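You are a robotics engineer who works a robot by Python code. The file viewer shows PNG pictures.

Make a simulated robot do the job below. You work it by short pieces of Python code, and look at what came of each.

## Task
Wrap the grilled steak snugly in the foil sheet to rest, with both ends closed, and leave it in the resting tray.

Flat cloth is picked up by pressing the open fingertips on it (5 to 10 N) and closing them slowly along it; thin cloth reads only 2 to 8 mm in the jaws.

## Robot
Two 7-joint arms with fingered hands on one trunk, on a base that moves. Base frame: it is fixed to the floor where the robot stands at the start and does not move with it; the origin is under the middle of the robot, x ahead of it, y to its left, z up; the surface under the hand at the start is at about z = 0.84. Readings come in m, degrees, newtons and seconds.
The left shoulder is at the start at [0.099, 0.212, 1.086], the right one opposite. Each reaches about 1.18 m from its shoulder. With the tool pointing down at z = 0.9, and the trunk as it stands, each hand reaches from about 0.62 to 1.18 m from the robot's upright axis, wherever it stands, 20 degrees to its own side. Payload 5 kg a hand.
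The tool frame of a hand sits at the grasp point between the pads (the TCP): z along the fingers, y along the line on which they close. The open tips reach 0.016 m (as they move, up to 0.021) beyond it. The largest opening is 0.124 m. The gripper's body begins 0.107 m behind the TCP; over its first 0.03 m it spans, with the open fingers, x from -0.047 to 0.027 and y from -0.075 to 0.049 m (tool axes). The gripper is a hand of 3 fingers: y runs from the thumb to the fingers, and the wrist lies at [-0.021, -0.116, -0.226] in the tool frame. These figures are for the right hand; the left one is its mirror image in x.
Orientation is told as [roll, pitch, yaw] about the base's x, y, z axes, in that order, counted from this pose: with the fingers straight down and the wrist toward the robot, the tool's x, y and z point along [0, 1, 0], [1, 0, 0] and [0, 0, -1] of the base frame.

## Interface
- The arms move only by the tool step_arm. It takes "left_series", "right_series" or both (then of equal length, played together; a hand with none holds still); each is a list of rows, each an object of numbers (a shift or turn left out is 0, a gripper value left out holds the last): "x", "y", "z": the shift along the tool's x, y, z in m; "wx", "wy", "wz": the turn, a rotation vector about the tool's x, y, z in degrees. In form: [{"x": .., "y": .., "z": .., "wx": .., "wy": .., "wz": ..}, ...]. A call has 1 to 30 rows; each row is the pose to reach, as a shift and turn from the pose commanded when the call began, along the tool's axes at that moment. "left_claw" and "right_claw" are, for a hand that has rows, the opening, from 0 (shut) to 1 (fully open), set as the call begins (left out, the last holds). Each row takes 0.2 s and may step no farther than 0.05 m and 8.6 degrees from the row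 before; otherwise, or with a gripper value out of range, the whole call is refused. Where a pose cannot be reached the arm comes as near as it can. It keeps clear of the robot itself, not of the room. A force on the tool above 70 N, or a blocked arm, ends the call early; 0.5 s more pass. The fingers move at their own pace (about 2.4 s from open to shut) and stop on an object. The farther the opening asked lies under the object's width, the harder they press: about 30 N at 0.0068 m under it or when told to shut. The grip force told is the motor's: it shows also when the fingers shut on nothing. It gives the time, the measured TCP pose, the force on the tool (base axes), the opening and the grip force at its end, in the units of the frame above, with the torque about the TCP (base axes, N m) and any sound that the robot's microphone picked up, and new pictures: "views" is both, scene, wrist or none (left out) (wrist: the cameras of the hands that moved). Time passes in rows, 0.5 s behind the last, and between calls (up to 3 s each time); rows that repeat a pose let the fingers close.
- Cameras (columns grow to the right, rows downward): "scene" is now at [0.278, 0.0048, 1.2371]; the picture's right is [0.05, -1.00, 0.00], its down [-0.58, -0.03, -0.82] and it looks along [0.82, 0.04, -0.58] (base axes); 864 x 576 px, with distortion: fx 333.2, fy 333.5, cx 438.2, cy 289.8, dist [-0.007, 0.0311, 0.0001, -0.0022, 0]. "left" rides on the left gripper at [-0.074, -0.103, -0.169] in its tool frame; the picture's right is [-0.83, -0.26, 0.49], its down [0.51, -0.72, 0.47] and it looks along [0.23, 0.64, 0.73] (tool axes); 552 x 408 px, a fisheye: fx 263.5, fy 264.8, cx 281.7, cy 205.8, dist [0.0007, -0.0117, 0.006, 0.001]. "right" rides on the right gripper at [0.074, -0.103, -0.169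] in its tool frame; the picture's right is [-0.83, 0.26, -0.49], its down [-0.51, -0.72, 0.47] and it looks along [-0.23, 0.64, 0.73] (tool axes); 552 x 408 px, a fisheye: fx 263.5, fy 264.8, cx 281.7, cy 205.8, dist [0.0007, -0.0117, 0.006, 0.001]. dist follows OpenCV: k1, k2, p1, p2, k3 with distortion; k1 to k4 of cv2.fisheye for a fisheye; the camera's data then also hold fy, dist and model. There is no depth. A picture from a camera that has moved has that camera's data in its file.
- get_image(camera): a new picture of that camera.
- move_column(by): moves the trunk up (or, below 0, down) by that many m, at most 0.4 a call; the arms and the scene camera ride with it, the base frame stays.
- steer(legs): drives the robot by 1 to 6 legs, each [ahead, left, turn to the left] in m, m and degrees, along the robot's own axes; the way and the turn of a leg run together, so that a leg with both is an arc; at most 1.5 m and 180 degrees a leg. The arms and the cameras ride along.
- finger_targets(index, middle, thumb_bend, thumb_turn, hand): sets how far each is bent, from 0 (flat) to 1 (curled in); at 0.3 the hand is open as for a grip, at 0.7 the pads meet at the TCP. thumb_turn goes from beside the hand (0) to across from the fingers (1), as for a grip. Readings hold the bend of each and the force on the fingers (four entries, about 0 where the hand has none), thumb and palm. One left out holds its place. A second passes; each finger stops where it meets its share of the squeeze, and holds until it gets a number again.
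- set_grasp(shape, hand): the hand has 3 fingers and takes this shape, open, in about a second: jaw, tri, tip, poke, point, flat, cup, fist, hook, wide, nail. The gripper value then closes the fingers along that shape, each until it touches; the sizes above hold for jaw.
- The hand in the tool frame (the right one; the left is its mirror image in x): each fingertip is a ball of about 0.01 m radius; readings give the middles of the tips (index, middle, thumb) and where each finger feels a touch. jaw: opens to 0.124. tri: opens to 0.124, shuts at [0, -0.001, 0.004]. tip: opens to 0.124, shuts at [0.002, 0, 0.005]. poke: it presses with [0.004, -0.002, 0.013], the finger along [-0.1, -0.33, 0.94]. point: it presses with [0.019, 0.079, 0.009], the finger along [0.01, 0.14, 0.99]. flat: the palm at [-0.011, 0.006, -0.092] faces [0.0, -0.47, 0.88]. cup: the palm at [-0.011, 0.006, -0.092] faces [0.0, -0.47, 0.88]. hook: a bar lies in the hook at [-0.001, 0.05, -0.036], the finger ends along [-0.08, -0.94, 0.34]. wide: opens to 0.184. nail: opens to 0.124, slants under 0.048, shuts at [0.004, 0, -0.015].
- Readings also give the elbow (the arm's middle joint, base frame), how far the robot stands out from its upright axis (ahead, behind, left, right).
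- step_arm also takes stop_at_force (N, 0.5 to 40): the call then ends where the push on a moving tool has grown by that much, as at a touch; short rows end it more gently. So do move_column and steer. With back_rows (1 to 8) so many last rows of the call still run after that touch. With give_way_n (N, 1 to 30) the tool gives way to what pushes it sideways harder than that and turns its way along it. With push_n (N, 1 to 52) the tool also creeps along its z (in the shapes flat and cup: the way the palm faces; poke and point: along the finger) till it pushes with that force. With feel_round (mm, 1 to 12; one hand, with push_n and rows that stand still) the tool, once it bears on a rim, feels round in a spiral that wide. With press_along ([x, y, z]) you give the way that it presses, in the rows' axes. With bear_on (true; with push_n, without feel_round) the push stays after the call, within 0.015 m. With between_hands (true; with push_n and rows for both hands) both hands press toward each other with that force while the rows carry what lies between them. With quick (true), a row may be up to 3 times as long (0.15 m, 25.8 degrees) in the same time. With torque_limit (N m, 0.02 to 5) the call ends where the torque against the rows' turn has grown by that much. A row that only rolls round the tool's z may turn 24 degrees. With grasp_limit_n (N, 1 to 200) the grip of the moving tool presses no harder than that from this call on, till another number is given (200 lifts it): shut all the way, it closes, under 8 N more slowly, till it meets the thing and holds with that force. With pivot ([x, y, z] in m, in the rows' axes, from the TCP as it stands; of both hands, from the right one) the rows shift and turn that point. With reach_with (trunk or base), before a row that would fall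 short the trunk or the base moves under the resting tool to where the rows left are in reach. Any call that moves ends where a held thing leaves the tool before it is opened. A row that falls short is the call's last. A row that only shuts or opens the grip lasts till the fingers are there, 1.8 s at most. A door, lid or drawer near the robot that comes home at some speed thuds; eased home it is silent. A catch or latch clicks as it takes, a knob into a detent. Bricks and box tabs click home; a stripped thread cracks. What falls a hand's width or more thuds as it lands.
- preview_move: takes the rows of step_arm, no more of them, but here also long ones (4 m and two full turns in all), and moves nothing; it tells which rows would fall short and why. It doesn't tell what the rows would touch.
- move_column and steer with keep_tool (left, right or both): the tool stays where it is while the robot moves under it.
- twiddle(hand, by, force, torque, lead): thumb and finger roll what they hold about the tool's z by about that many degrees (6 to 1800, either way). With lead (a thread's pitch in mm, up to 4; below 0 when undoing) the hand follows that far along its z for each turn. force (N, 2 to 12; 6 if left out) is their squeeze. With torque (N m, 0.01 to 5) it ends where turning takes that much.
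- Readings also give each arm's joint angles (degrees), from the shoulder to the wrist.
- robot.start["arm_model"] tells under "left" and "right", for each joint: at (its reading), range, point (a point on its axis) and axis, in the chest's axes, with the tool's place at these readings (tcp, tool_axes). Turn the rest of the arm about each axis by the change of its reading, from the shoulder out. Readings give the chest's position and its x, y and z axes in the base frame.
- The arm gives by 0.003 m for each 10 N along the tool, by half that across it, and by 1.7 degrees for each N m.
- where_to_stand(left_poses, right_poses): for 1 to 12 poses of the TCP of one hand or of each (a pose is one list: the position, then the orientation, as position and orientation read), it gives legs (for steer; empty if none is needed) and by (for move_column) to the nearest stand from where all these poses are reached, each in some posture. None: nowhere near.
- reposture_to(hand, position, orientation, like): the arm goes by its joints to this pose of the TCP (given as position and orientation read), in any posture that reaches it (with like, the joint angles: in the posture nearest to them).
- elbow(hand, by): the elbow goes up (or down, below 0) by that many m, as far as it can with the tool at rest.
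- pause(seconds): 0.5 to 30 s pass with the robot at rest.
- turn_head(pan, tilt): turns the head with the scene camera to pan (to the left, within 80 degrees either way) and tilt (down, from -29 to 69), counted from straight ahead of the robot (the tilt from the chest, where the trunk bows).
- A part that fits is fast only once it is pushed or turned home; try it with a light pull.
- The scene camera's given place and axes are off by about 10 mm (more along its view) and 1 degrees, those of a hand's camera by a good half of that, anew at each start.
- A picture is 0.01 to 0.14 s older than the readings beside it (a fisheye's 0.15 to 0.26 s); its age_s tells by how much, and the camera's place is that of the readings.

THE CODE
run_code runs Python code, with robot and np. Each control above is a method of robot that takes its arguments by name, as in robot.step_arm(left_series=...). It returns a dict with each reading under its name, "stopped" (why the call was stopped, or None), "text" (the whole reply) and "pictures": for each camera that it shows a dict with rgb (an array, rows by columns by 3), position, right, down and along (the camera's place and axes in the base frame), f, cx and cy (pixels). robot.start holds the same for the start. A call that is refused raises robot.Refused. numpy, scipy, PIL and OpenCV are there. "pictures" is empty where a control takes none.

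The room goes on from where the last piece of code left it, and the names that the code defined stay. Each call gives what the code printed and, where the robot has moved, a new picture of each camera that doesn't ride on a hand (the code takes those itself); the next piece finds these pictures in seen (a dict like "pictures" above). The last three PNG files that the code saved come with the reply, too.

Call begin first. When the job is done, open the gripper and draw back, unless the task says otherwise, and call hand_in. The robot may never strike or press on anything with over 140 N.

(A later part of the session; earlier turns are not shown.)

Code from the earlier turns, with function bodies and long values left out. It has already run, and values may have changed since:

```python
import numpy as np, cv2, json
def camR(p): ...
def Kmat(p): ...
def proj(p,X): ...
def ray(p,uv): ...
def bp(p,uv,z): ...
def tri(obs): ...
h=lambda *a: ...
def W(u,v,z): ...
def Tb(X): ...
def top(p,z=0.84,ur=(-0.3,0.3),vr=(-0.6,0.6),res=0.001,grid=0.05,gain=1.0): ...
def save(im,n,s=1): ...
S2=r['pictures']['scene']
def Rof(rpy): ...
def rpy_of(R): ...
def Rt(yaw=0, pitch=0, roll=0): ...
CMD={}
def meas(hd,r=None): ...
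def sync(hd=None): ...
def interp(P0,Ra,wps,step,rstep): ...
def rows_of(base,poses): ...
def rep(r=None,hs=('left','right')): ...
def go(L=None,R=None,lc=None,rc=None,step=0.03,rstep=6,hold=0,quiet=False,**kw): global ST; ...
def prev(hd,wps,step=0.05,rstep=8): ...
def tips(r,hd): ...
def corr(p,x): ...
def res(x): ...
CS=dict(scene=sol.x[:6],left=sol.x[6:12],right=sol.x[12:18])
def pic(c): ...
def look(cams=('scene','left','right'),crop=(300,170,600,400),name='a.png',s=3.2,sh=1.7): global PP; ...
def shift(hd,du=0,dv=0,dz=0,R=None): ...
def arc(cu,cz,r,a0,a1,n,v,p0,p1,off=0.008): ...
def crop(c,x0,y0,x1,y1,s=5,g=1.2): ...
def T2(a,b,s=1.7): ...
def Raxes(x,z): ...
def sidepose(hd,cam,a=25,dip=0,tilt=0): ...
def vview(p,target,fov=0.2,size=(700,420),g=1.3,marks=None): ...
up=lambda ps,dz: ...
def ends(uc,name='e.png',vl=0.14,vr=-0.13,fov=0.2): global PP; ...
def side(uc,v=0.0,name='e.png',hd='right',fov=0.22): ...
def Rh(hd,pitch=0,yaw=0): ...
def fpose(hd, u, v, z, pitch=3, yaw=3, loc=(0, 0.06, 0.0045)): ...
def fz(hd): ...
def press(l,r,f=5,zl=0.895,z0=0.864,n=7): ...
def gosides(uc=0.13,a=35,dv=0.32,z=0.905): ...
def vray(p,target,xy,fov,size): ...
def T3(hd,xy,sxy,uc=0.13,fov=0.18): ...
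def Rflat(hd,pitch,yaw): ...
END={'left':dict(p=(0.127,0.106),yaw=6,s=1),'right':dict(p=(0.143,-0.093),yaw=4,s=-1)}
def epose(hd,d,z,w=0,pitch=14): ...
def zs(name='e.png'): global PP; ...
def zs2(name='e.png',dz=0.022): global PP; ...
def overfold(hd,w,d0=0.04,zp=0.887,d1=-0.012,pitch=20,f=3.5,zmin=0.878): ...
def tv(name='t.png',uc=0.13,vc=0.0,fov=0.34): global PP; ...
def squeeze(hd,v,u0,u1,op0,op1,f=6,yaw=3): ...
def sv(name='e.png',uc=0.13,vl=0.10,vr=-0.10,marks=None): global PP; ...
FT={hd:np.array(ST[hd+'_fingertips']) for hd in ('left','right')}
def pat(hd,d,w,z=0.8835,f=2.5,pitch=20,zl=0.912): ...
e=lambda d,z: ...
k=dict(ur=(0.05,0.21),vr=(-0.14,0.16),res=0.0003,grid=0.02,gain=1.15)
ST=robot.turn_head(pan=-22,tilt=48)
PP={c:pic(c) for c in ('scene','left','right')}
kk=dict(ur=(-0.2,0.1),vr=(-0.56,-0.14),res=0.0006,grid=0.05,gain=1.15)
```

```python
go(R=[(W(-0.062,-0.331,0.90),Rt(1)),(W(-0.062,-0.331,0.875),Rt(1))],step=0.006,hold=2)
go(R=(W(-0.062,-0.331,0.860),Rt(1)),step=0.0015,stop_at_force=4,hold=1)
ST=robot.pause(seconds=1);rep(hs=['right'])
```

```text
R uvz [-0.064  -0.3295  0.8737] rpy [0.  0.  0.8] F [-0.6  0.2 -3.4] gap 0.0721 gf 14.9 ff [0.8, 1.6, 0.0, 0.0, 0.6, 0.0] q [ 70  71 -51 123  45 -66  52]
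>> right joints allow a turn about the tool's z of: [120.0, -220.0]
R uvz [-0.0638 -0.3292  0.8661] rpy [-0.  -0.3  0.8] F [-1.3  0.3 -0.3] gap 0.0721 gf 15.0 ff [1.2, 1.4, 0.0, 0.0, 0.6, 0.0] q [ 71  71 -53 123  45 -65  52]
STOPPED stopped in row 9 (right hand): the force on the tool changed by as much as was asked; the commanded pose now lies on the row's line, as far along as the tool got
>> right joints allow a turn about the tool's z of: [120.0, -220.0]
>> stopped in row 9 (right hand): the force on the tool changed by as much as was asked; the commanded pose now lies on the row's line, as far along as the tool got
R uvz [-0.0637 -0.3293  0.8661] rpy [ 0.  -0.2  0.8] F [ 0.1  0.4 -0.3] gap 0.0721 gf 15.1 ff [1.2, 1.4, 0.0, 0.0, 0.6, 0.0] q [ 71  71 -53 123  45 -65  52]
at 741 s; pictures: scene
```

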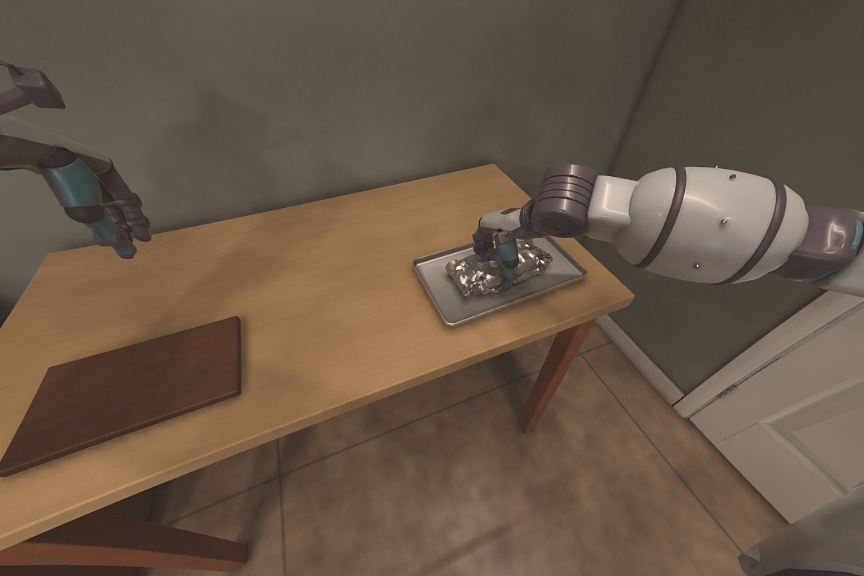

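```python
go(R=[],rc=0.88,hold=5,quiet=True)
go(R=[shift('right',dz=0.06),(W(-0.045,-0.44,0.97),Rt(0,15))],step=0.012,hold=2)
PP={c:pic(c) for c in ('scene','right')}
kk=dict(ur=(-0.18,0.05),vr=(-0.53,-0.16),res=0.0004,grid=0.02,gain=1.15)
save(np.hstack([top(PP[c],z=0.872,**kk) for c in ('scene','right')]),'t.png')
```

```text
R uvz [-0.0451 -0.4389  0.9693] rpy [ 0.1 15.2  0.1] F [ 0.5 -0.6  0.4] gap 0.1093 gf 0.2 ff [0.0, 0.0, 0.0, 0.0, 0.0, 0.0] q [ 82  72 -47 107  71 -82  30]
>> right joints allow a turn about the tool's z of: [150.0, -180.0]
at 747 s; pictures: scene, t.png
```

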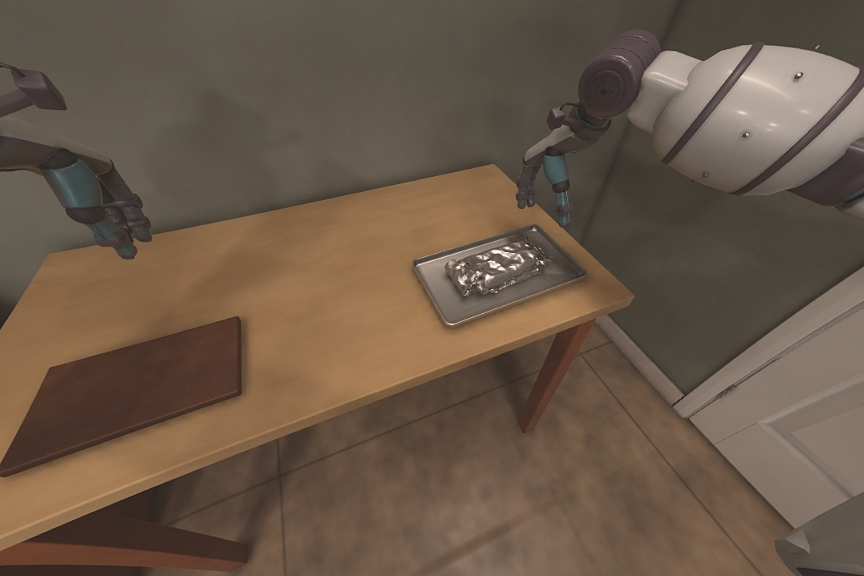

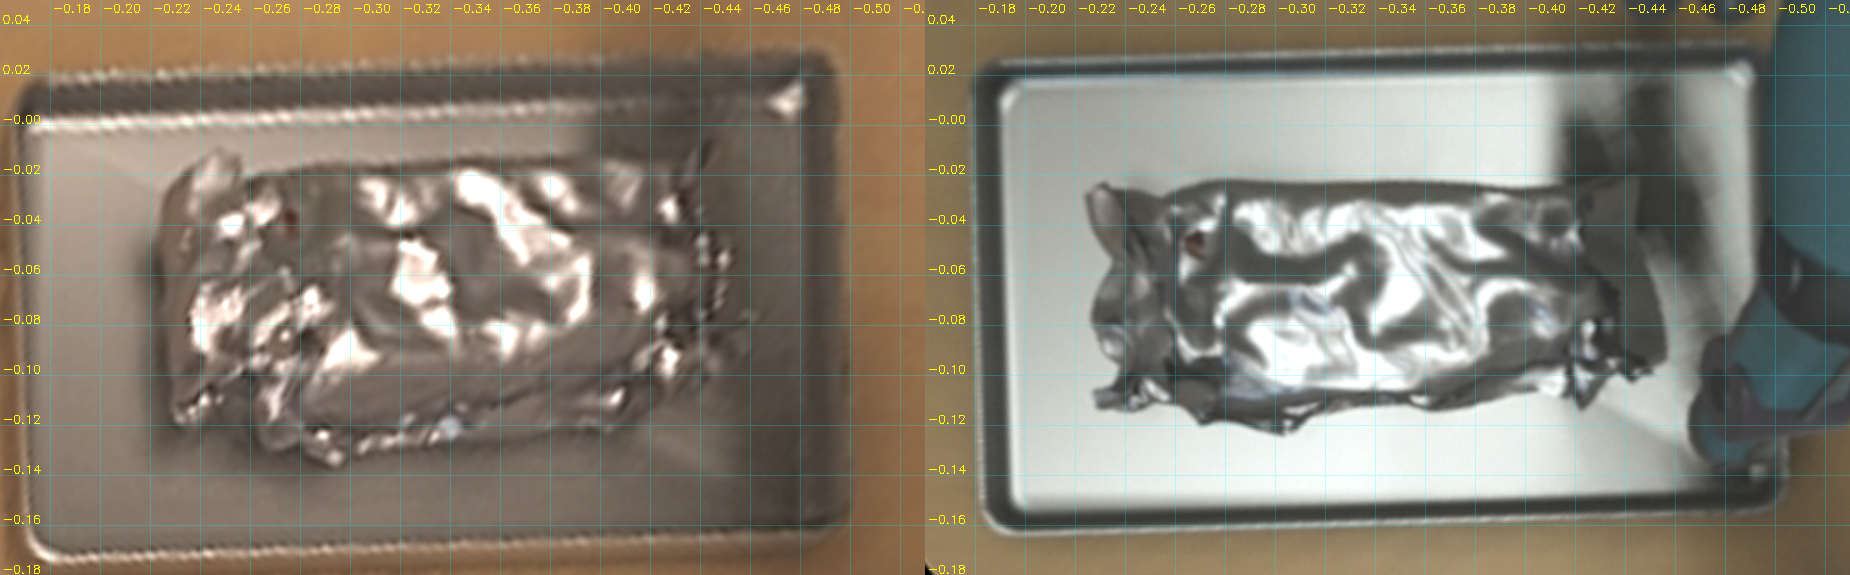

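```python
def squeeze2(v,u0,u1,op0,op1,f=6,yaw=1,z=0.8655,dz=0.0):
    go(R=[(np.r_[CMD['right'][0][:2],max(CMD['right'][0][2],0.925)],CMD['right'][1]),(W(u0,v,0.925),Rt(yaw))],step=0.012,hold=3,quiet=True,grasp_limit_n=14,rc=op0)
    go(R=(W(u0,v,z),Rt(yaw)),step=0.004,stop_at_force=4,quiet=True)
    zz=CMD['right'][0][2]
    go(R=(W(u1,v,zz),Rt(yaw)),step=0.0015,hold=10,grasp_limit_n=f,quiet=True,rc=op1)
    print(v,'z',round(zz,4),'gap',ST['right_finger_gap'],'gf',ST['right_finger_force'],np.round(Tb(tips(ST,'right'))[:,0],3))
    go(R=[],hold=3,quiet=True,grasp_limit_n=14,rc=min(1,ST['right_finger_gap']/0.124+0.2))
    go(R=shift('right',dz=0.06),step=0.012,quiet=True)
squeeze2(-0.268,-0.066,-0.070,0.86,0.60)
go(R=(W(-0.045,-0.42,0.965),Rt(0,15)),step=0.02,hold=2,quiet=True)
PP={c:pic(c) for c in ('scene','right')}
kk['grid']=0
save(np.hstack([top(PP[c],z=0.872,**kk) for c in ('scene','right')]),'t.png')
```

```text
-0.268 z 0.8655 gap 0.0804 gf 5.9 [-0.022 -0.021 -0.122]
at 762 s; pictures: scene, t.png
```

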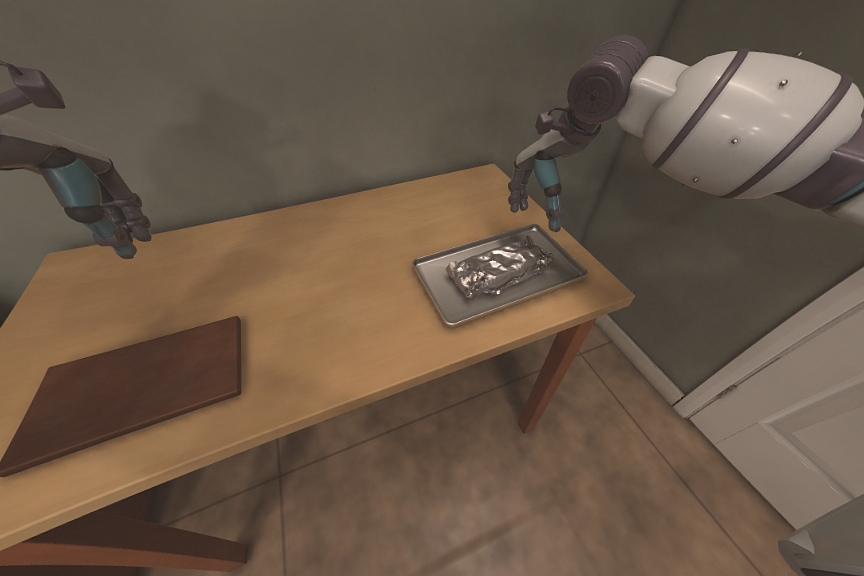

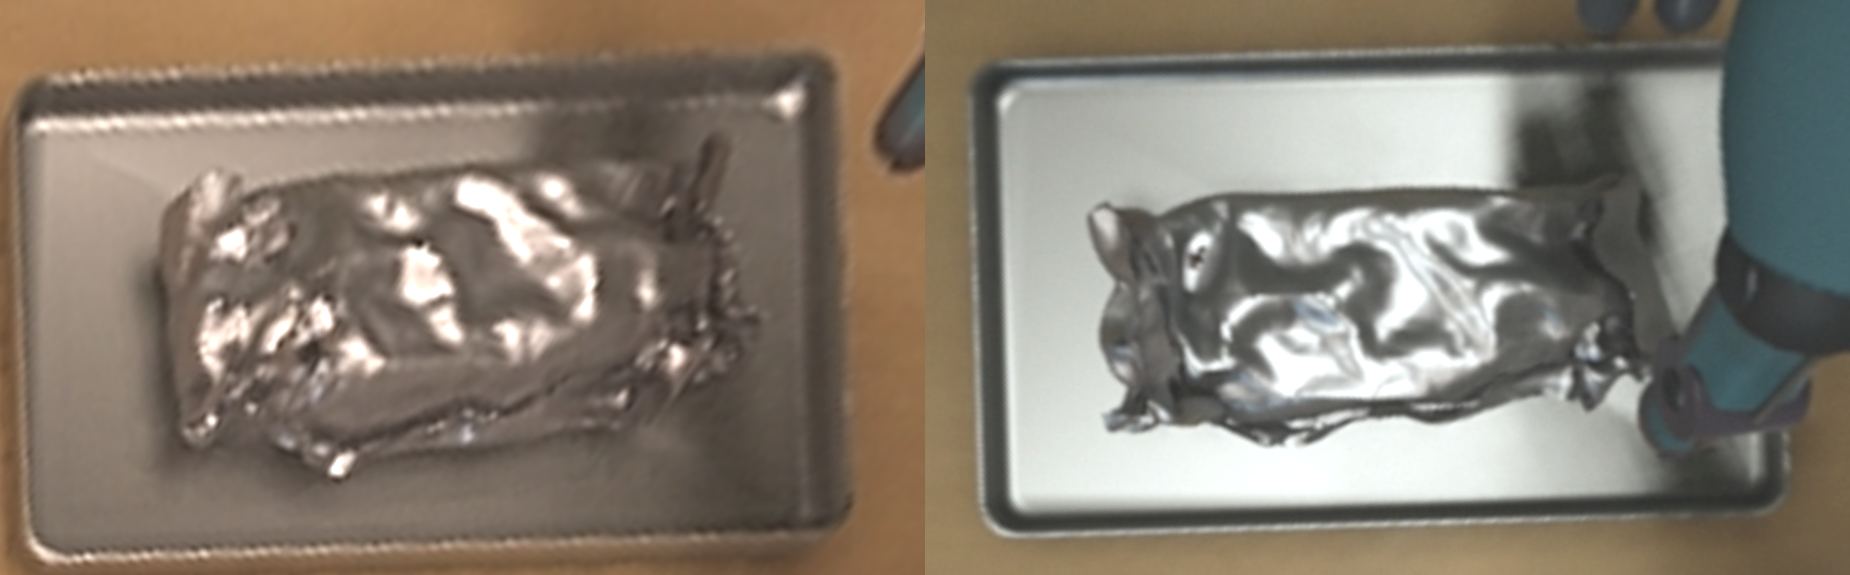

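```python
squeeze2(-0.296,-0.069,-0.071,0.88,0.58)
go(R=(W(-0.045,-0.40,0.965),Rt(0,15)),step=0.02,hold=2,quiet=True,rc=0.2)
PP={c:pic(c) for c in ('scene','right')}
A1=np.hstack([top(PP[c],z=0.872,**kk) for c in ('scene','right')])
save(A1,'t.png')
ps=sidepose('right',W(-0.06,-0.60,0.93),35,12,8);print(Tb(ps[0]));prev('right',up(ps,0.1));prev('right',ps)
ps=(W(0.02,-0.36,0.97),Rt(0,45));prev('right',ps)
```

```text
-0.296 z 0.8655 gap 0.0831 gf 5.8 [-0.021 -0.02  -0.125]
[ 0.0377 -0.4196  0.9806]
every row is in reach
right fingertips at the last pose, as now bent (base frame): [[1.013, -0.306, 1.074], [1.017, -0.304, 1.096], [1.047, -0.335, 1.076]]
every row is in reach
right fingertips at the last pose, as now bent (base frame): [[1.012, -0.306, 0.974], [1.017, -0.304, 0.996], [1.046, -0.335, 0.976]]
every row is in reach
right fingertips at the last pose, as now bent (base frame): [[1.0, -0.26, 0.952], [1.007, -0.281, 0.951], [0.974, -0.276, 0.984]]
at 777 s; pictures: scene, t.png
```

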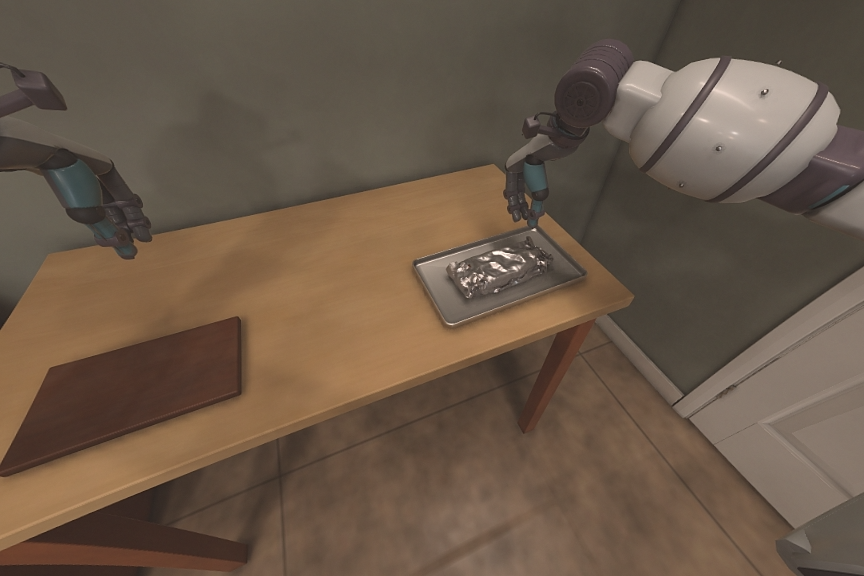

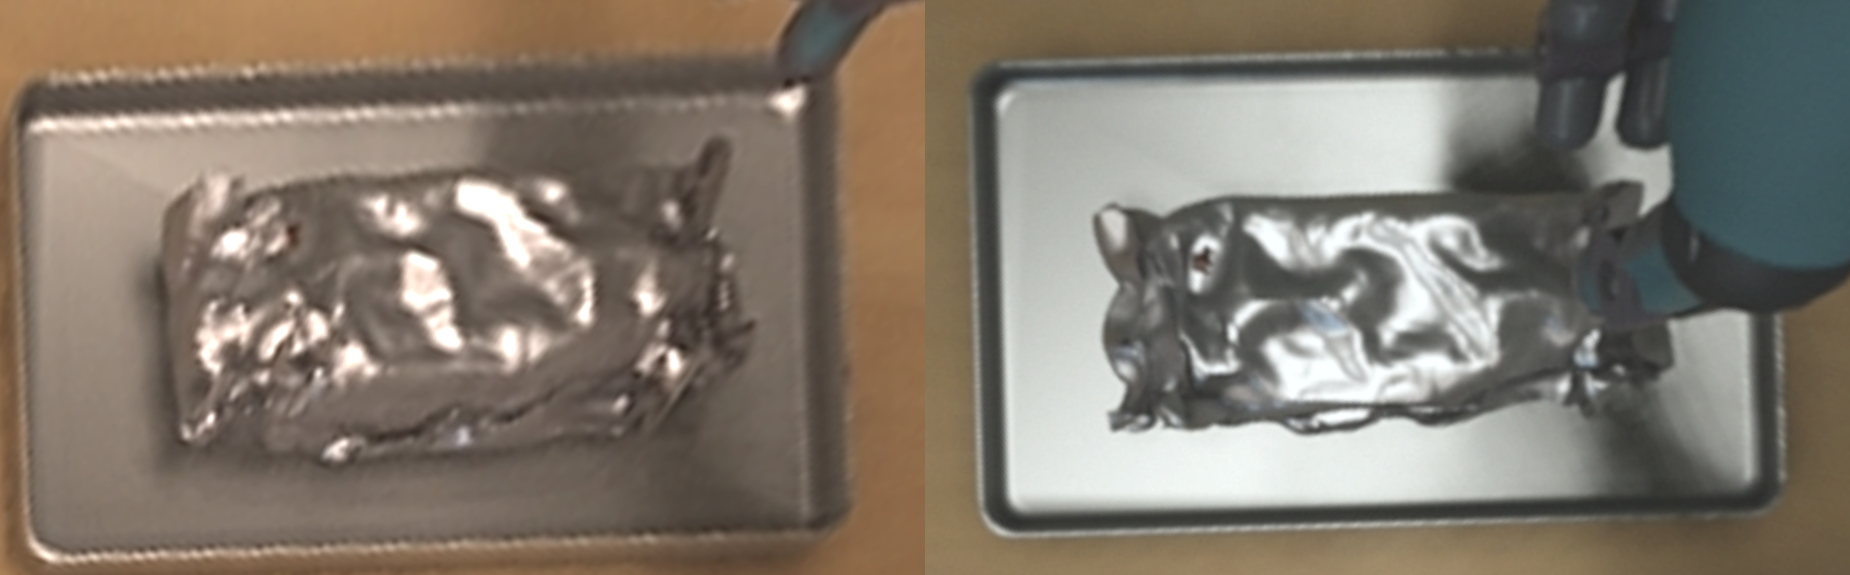

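```python
go(R=(W(0.06,-0.40,1.0),Rt(0,50)),step=0.02,hold=3,quiet=True)
P1=pic('right');print(Tb(P1['position']))
ps=sidepose('right',W(-0.06,-0.60,0.93),35,12,8)
go(R=[up(CMD['right'],0.06),up(ps,0.1)],quiet=True);go(R=ps,step=0.015,hold=3);print(ST['right_elbow'])
P2=pic('right')
go(R=up(ps,0.13),quiet=True)
go(R=(W(-0.03,-0.45,1.12),Rt(0,0)),quiet=True)
pl=sidepose('left',W(-0.07,-0.06,0.94),35,12,8);prev('left',up(pl,0.12));prev('left',pl)
save(np.hstack([vview(P1,W(-0.07,-0.34,0.865),0.28,(900,520)),vview(P2,W(-0.065,-0.43,0.865),0.18,(850,520))]),'e.png')
```

```text
[ 0.1217 -0.3287  1.1859]
R uvz [ 0.0366 -0.4202  0.9792] rpy [-77.7  -8.1 123.2] F [-0.2 -0.3  0.3] gap 0.0252 gf 0.0 ff [0.1, 0.1, 0.1, 0.0, 0.0, 0.0] q [  49   52   -3   82  132  -78 -152]
>> right joints allow a turn about the tool's z of: [170.0, -40.0]
[0.5501, -0.6332, 0.9545]
every row is in reach
left fingertips at the last pose, as now bent (base frame): [[0.962, -0.176, 1.103], [0.967, -0.174, 1.125], [0.976, -0.132, 1.105]]
every row is in reach
left fingertips at the last pose, as now bent (base frame): [[0.961, -0.176, 0.983], [0.967, -0.174, 1.005], [0.975, -0.132, 0.985]]
at 794 s; pictures: scene, e.png
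```

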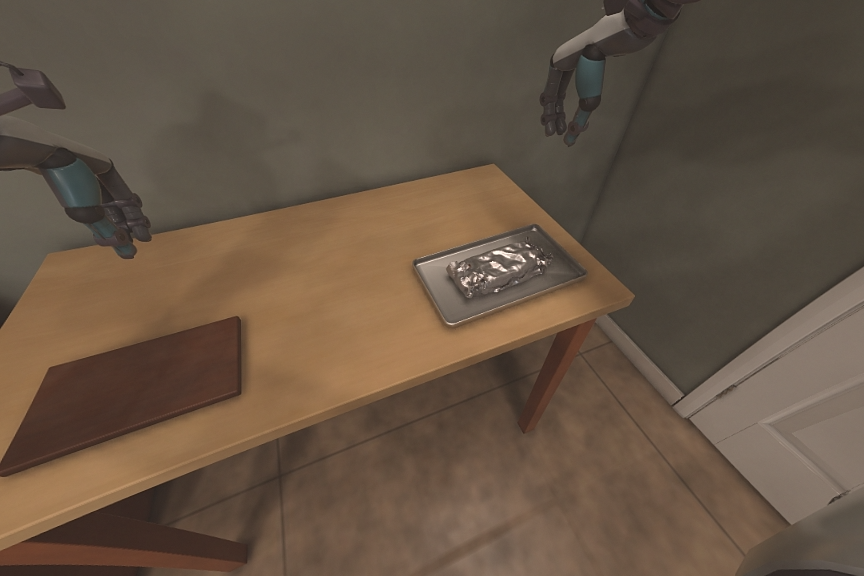

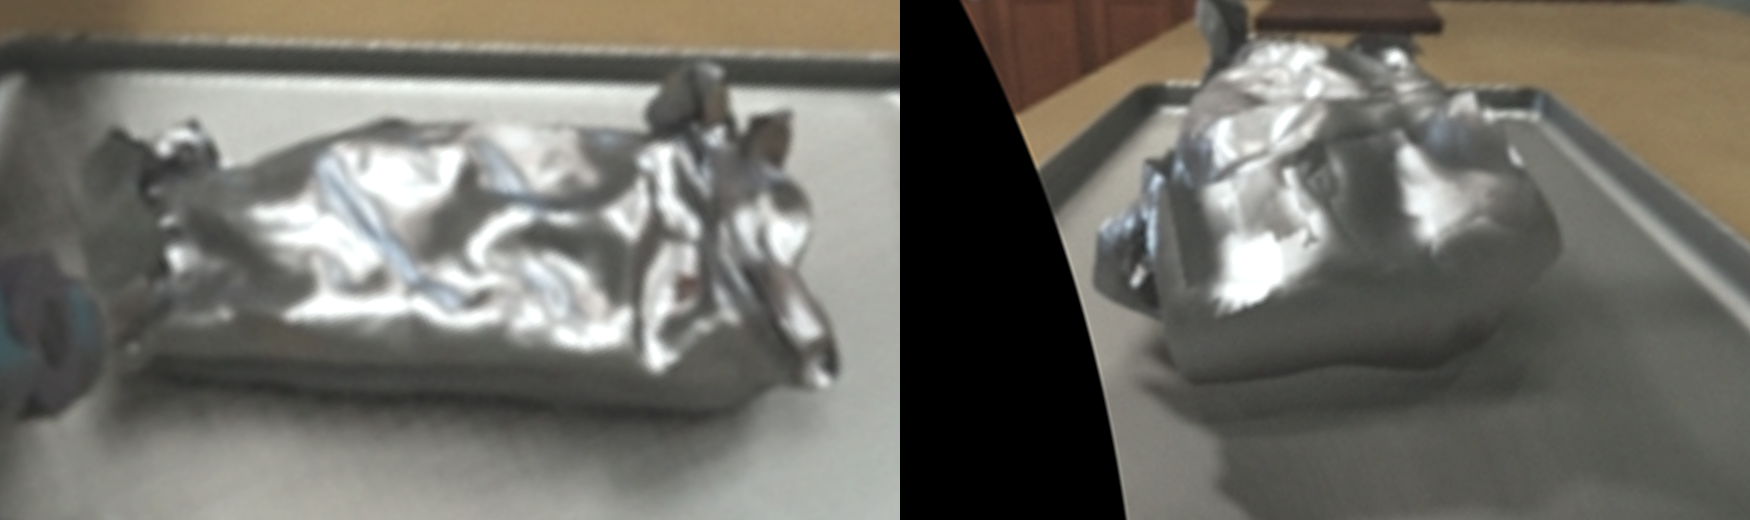

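```python
go(L=up(pl,0.12),quiet=True);print(ST['left_elbow'])
go(L=pl,step=0.015,hold=3);print(ST['left_elbow'])
P3=pic('left');P4=pic('scene');P5=pic('right')
save(np.hstack([vview(P3,W(-0.07,-0.25,0.865),0.18,(850,520)),vview(P4,W(-0.07,-0.34,0.865),0.30,(900,520))]),'e.png')
go(L=up(pl,0.12),quiet=True)
go(L=(W(0.0,0.2,1.08),Rt(0,0)),quiet=True)
```

```text
[0.5518, 0.3978, 1.1987]
L uvz [ 0.0277 -0.2398  0.9886] rpy [  77.6   -7.8 -123.2] F [ 0.4  0.1 -0.8] gap 0.0217 gf 0.1 ff [0.0, 0.1, 0.0, 0.0, 0.0, 0.0] q [101  27 -90 102  -2  -4  -1]
>> left joints allow a turn about the tool's z of: [80.0, -100.0]
[0.5402, 0.3862, 1.0846]
at 808 s; pictures: scene, e.png
```

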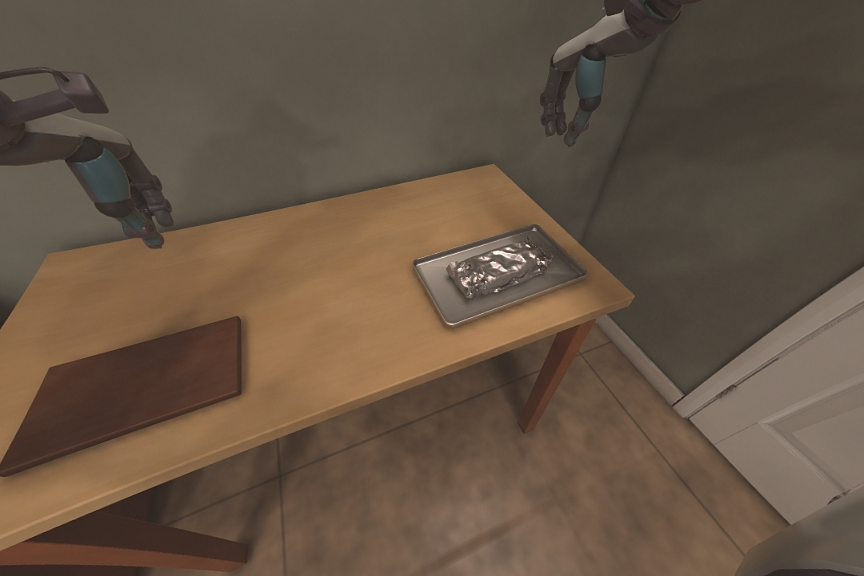

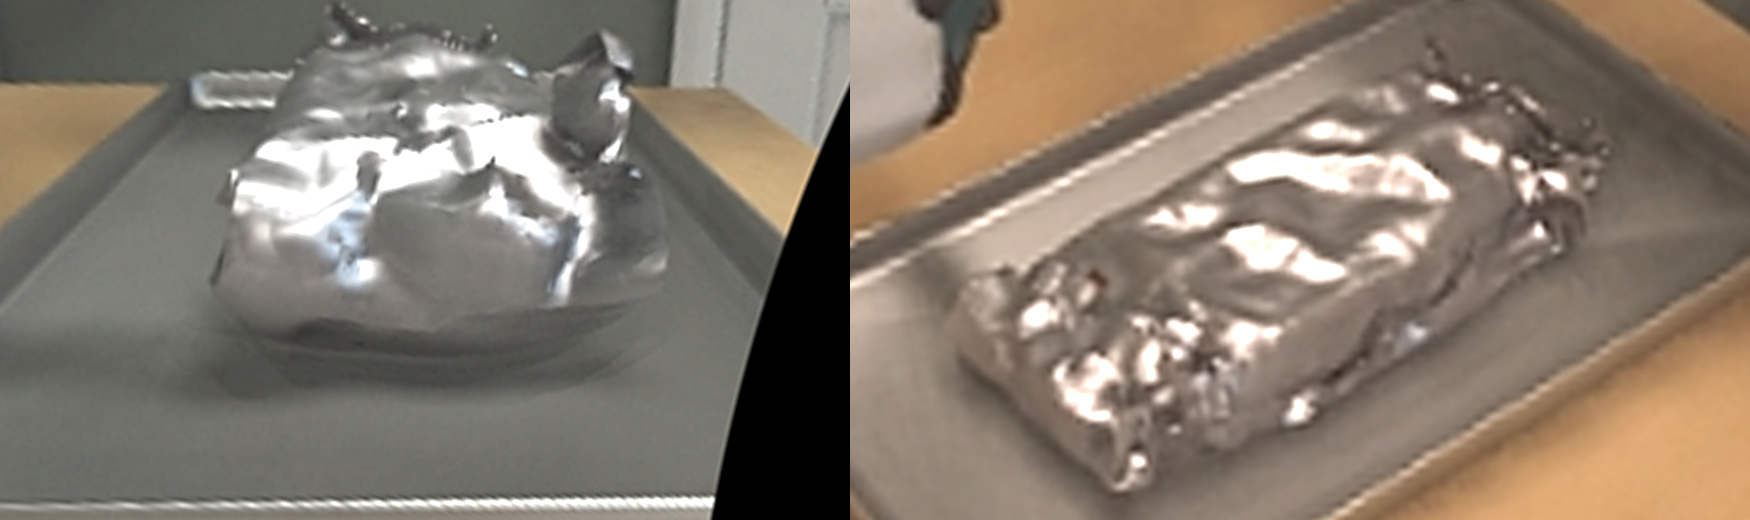

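```python
X,e=tri([(P3,vray(P3,W(-0.07,-0.25,0.865),(604,36),0.18,(850,520))),(P1,vray(P1,W(-0.07,-0.34,0.865),(705,68),0.28,(900,520)))]);sp=Tb(X);print(sp,e)
go(R=(W(sp[0]-0.02,sp[1],0.95),Rt(1)),rc=0.03,hold=3,grasp_limit_n=5)
print(Tb(tips(ST,'right')))
if 0.885<sp[2]<0.925 and -0.125<sp[0]<-0.08 and -0.30<sp[1]<-0.24:
    go(R=[(W(sp[0]-0.018,sp[1],sp[2]+0.012),Rt(1)),(W(sp[0]-0.004,sp[1],0.903),Rt(1)),(W(sp[0]+0.008,sp[1],0.896),Rt(1))],step=0.003,stop_at_force=2.5,hold=1)
    go(R=shift('right',dz=0.05),step=0.01,quiet=True)
go(R=(W(-0.045,-0.42,0.965),Rt(0,15)),step=0.02,hold=2,quiet=True,rc=0.2)
PP={c:pic(c) for c in ('scene','right')}
save(np.hstack([top(PP[c],z=0.872,**kk) for c in ('scene','right')]),'t.png')
```

```text
[-0.1097 -0.2677  0.9109] [array([-2.7, -1.6]), array([ 0.9, -1.6])]
R uvz [-0.1316 -0.2679  0.9491] rpy [-0.2  0.3  1. ] F [ 0.1  0.9 -0.3] gap 0.0049 gf 0.0 ff [0.0, 0.0, 0.0, 0.0, 0.1, 0.1] q [-12 120  24 136  49 -50  87]
>> right joints allow a turn about the tool's z of: [100.0, -40.0]
[[-0.1203 -0.2597  0.9444]
 [-0.1198 -0.2836  0.9446]
 [-0.1448 -0.2682  0.9458]]
R uvz [-0.1006 -0.2679  0.8955] rpy [0.  0.3 0.8] F [-0.2 -0.   1.6] gap 0.0044 gf 3.8 ff [0.5, 0.0, 0.0, 0.0, 0.1, 0.0] q [-22 123  27 131  42 -47  92]
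>> right joints allow a turn about the tool's z of: [100.0, -360.0]
at 819 s; pictures: scene, t.png
```

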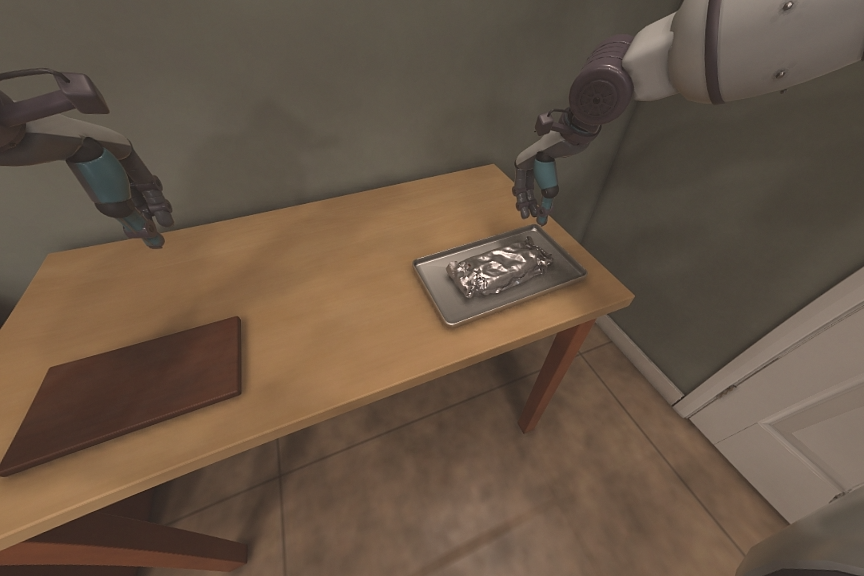

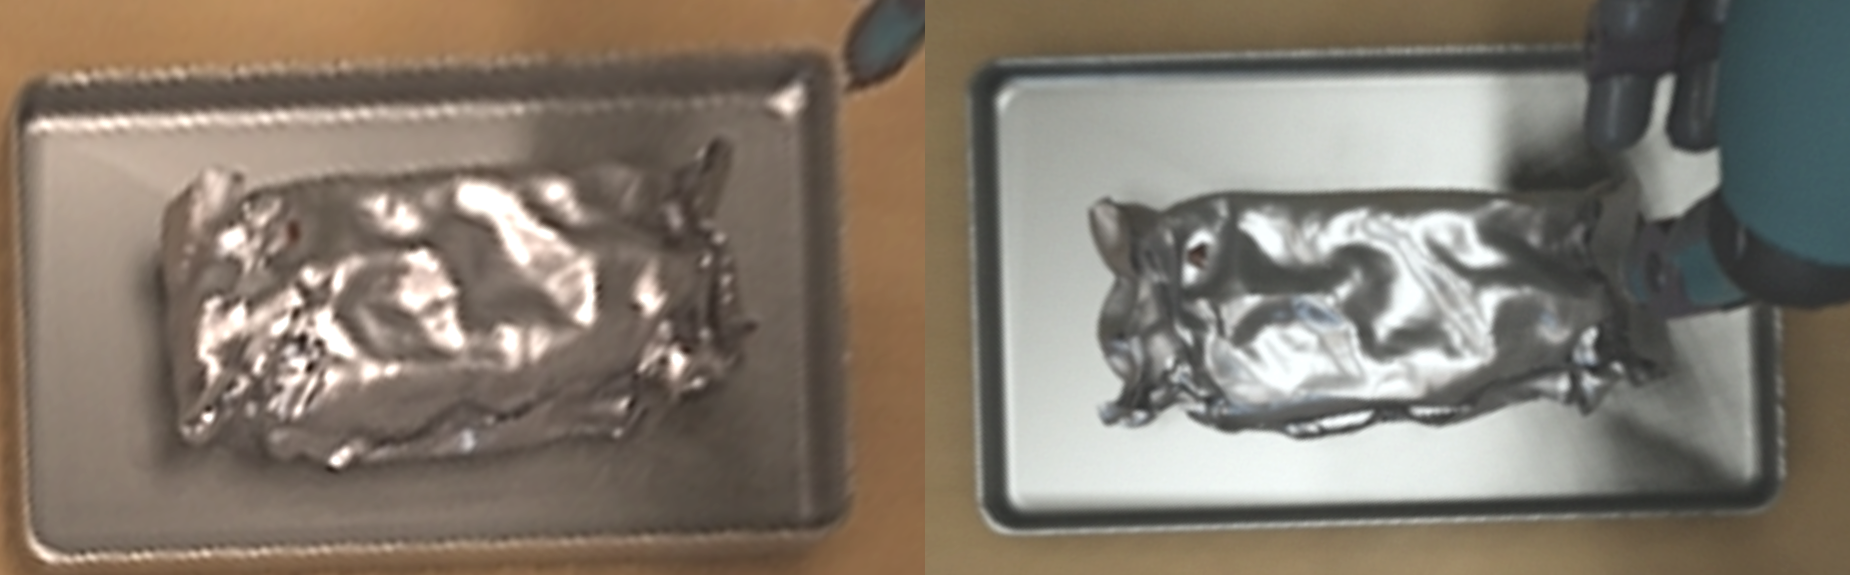

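```python
squeeze2(-0.259,-0.069,-0.072,0.90,0.60,z=0.8645)
go(R=(W(-0.045,-0.42,0.965),Rt(0,15)),step=0.02,hold=2,quiet=True,rc=0.2)
PP={c:pic(c) for c in ('scene','right')}
save(np.hstack([top(PP[c],z=0.872,**kk) for c in ('scene','right')]),'t.png')
```

```text
-0.259 z 0.8645 gap 0.0762 gf 6.1 [-0.028 -0.024 -0.122]
at 836 s; pictures: scene, t.png
```

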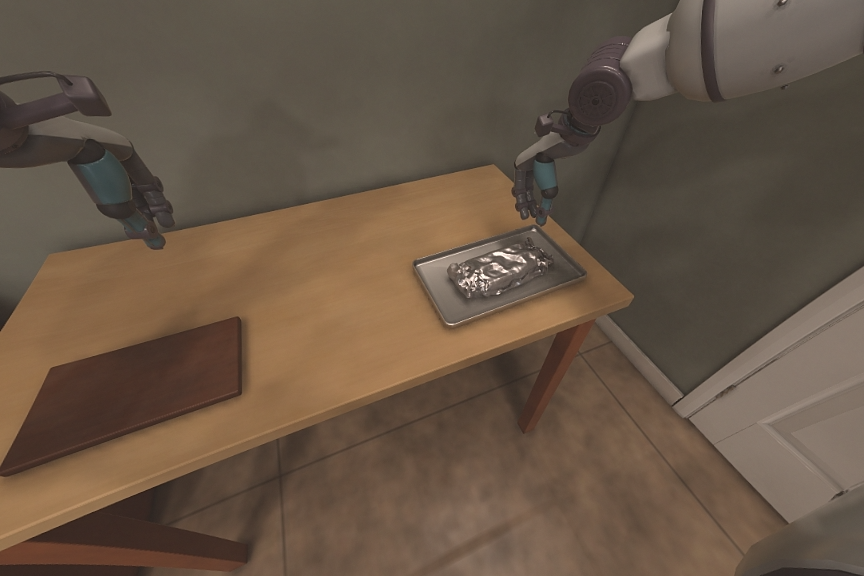

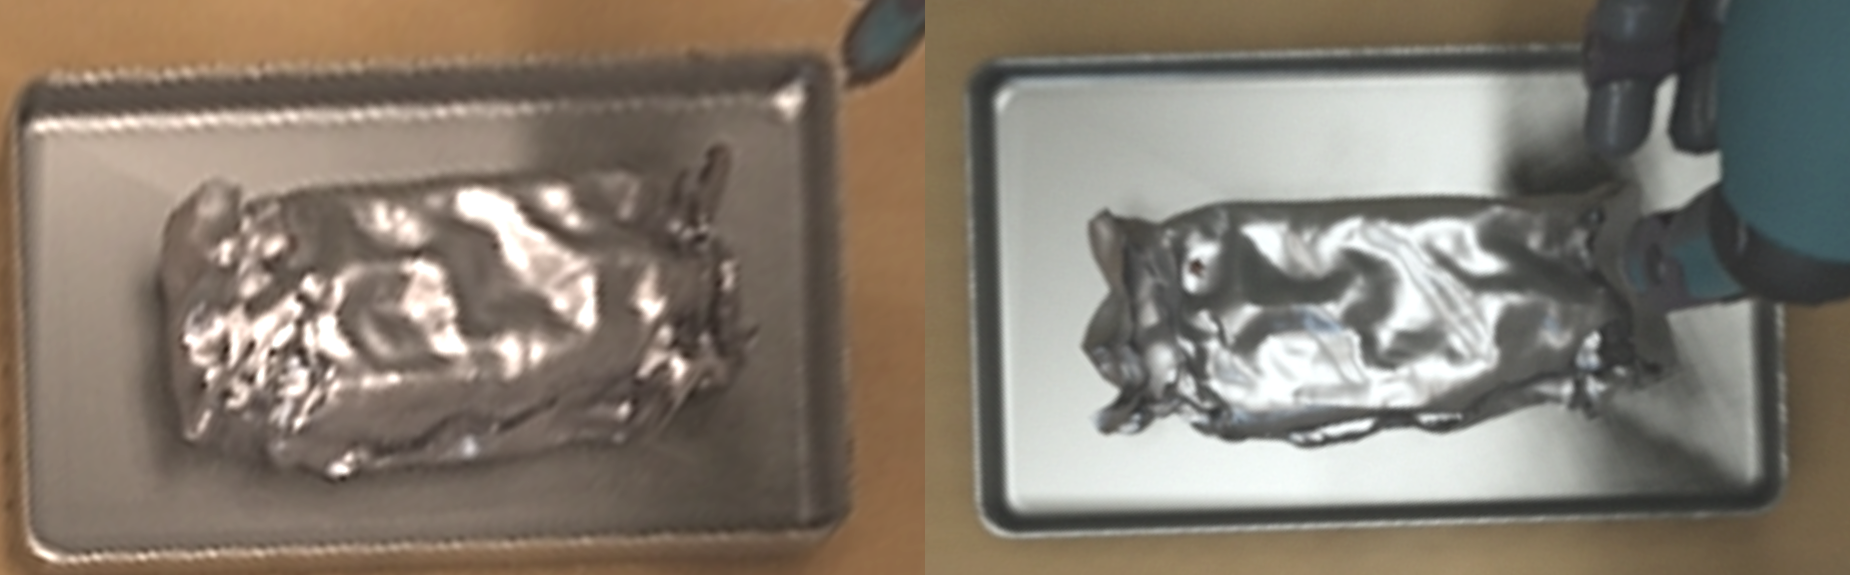

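```python
go(R=(W(-0.03,-0.47,1.02),Rt(0,15)),quiet=True)
END['left']=dict(p=(-0.075,-0.246),yaw=2,s=1)
ST=robot.set_grasp(shape='flat',hand='left');ST=robot.pause(seconds=1);FT['left']=np.array(ST['left_fingertips'])
prev('left',epose('left',0.05,0.96,0,20));prev('left',epose('left',-0.01,0.89,0,20))
```

```text
every row is in reach
left fingertips at the last pose, as now bent (base frame): [[0.836, -0.146, 0.959], [0.868, -0.136, 0.96], [0.776, -0.141, 0.988]]
every row is in reach
left fingertips at the last pose, as now bent (base frame): [[0.855, -0.203, 0.889], [0.887, -0.192, 0.89], [0.795, -0.198, 0.918]]
at 839 s; pictures: scene
```

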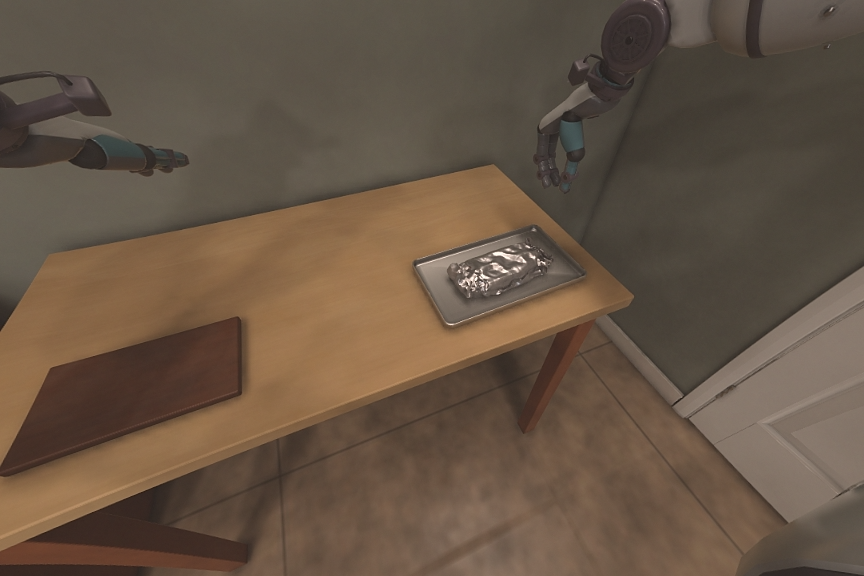

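```python
go(L=epose('left',0.20,1.0,0,20),quiet=True)
go(L=epose('left',0.05,0.95,0,20),step=0.02,hold=1);print(ST['left_elbow'])
overfold('left',0.012,zp=0.892,d1=-0.007,f=2.5,zmin=0.890)
overfold('left',-0.012,zp=0.893,d1=-0.008,f=2.5,zmin=0.890)
go(L=[epose('left',0.06,0.96,0,20),epose('left',0.25,1.03,0,20)],quiet=True)
go(R=(W(-0.045,-0.41,0.965),Rt(0,15)),step=0.02,hold=2,quiet=True,rc=0.2)
PP={c:pic(c) for c in ('scene','right')}
save(np.hstack([top(PP[c],z=0.872,**kk) for c in ('scene','right')]),'t.png')
```

```text
L uvz [-0.1222 -0.0765  0.9598] rpy [ 18.4  16.5 -66. ] F [-0.1 -0.9 -0.2] gap 0.0 gf 0.0 ff [0.0, 0.0, 0.0, 0.1, 0.1, 0.0] q [108  25 -81 118  61 -86  17]
>> left joints allow a turn about the tool's z of: [200.0, -140.0]
[0.5617, 0.3787, 1.1411]
0.012 [-0.0628 -0.2526  0.8939] False [-0.0637 -0.2518  0.8918] False
-0.012 [-0.0877 -0.2539  0.8949] False [-0.0866 -0.2544  0.8901] False
at 869 s; pictures: scene, t.png
```

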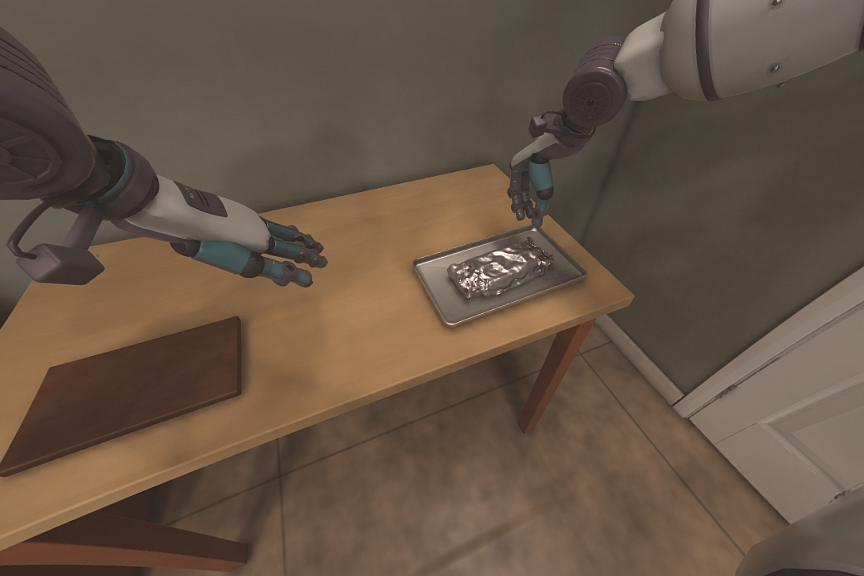

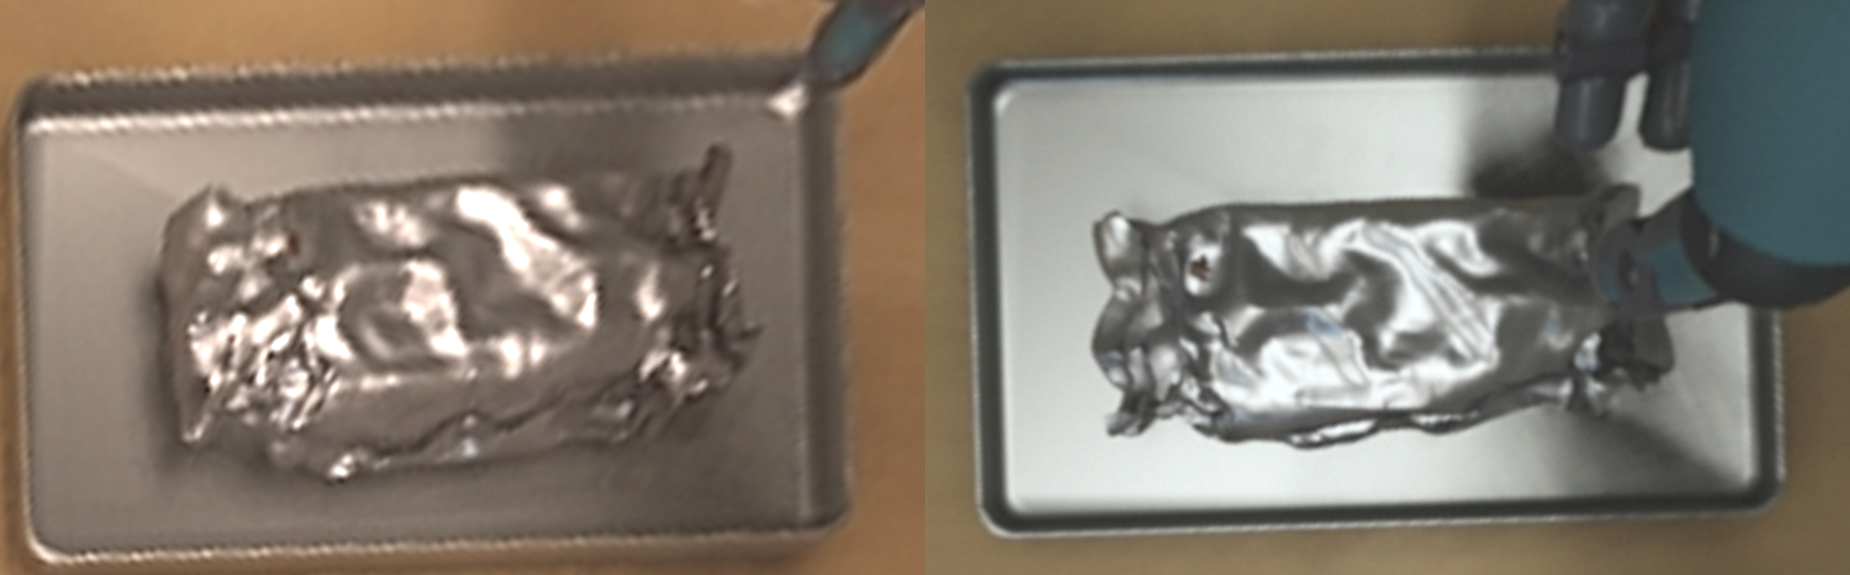

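```python
go(R=[shift('right',dz=0.08),(W(-0.05,-0.45,1.13),Rt(0,0))],rc=1,quiet=True,grasp_limit_n=200)
go(L=shift('left',0,0.15,0.06),quiet=True)
ST=robot.set_grasp(shape='jaw',hand='left')
go(L=(W(-0.03,0.33,1.13),Rt(0,0)),lc=1,hold=3)
ST=robot.pause(seconds=10);rep()
ST=robot.turn_head(pan=0,tilt=45)
PP={c:pic(c) for c in ('scene','right')}
kb=dict(ur=(-0.22,0.12),vr=(-0.56,0.52),res=0.0008,grid=0.05,gain=1.2)
save(np.vstack([top(corr(S2,CS['scene']),z=0.856,**kb),top(PP['scene'],z=0.856,**kb)]),'t.png')
save(vview(PP['right'],W(-0.07,-0.34,0.865),0.40,(1000,620),g=1.1),'e.png')
```

```text
L uvz [-0.0305  0.3292  1.1296] rpy [-0.2  0.2 -0.1] F [-0.8  0.1  0.1] gap 0.1238 gf 0.1 ff [0.0, 0.1, 0.0, 0.0, 0.1, 0.1] q [112  68 -64 118  70 -84  47]
>> left joints allow a turn about the tool's z of: [210.0, -140.0]
L uvz [-0.0304  0.3293  1.1294] rpy [-0.2  0.2 -0.1] F [-0.2 -0.1  0.7] gap 0.1238 gf 0.0 ff [0.0, 0.0, 0.0, 0.1, 0.0, 0.0] q [112  68 -64 118  70 -84  47]
R uvz [-0.0525 -0.4491  1.1327] rpy [ 0.2 -0.1  0.2] F [0.4 0.7 0.4] gap 0.1179 gf 0.0 ff [0.0, 0.0, 0.0, 0.1, 0.0, 0.0] q [ 19 117   9 114  92 -46  36]
at 889 s; pictures: scene, t.png, e.png
```

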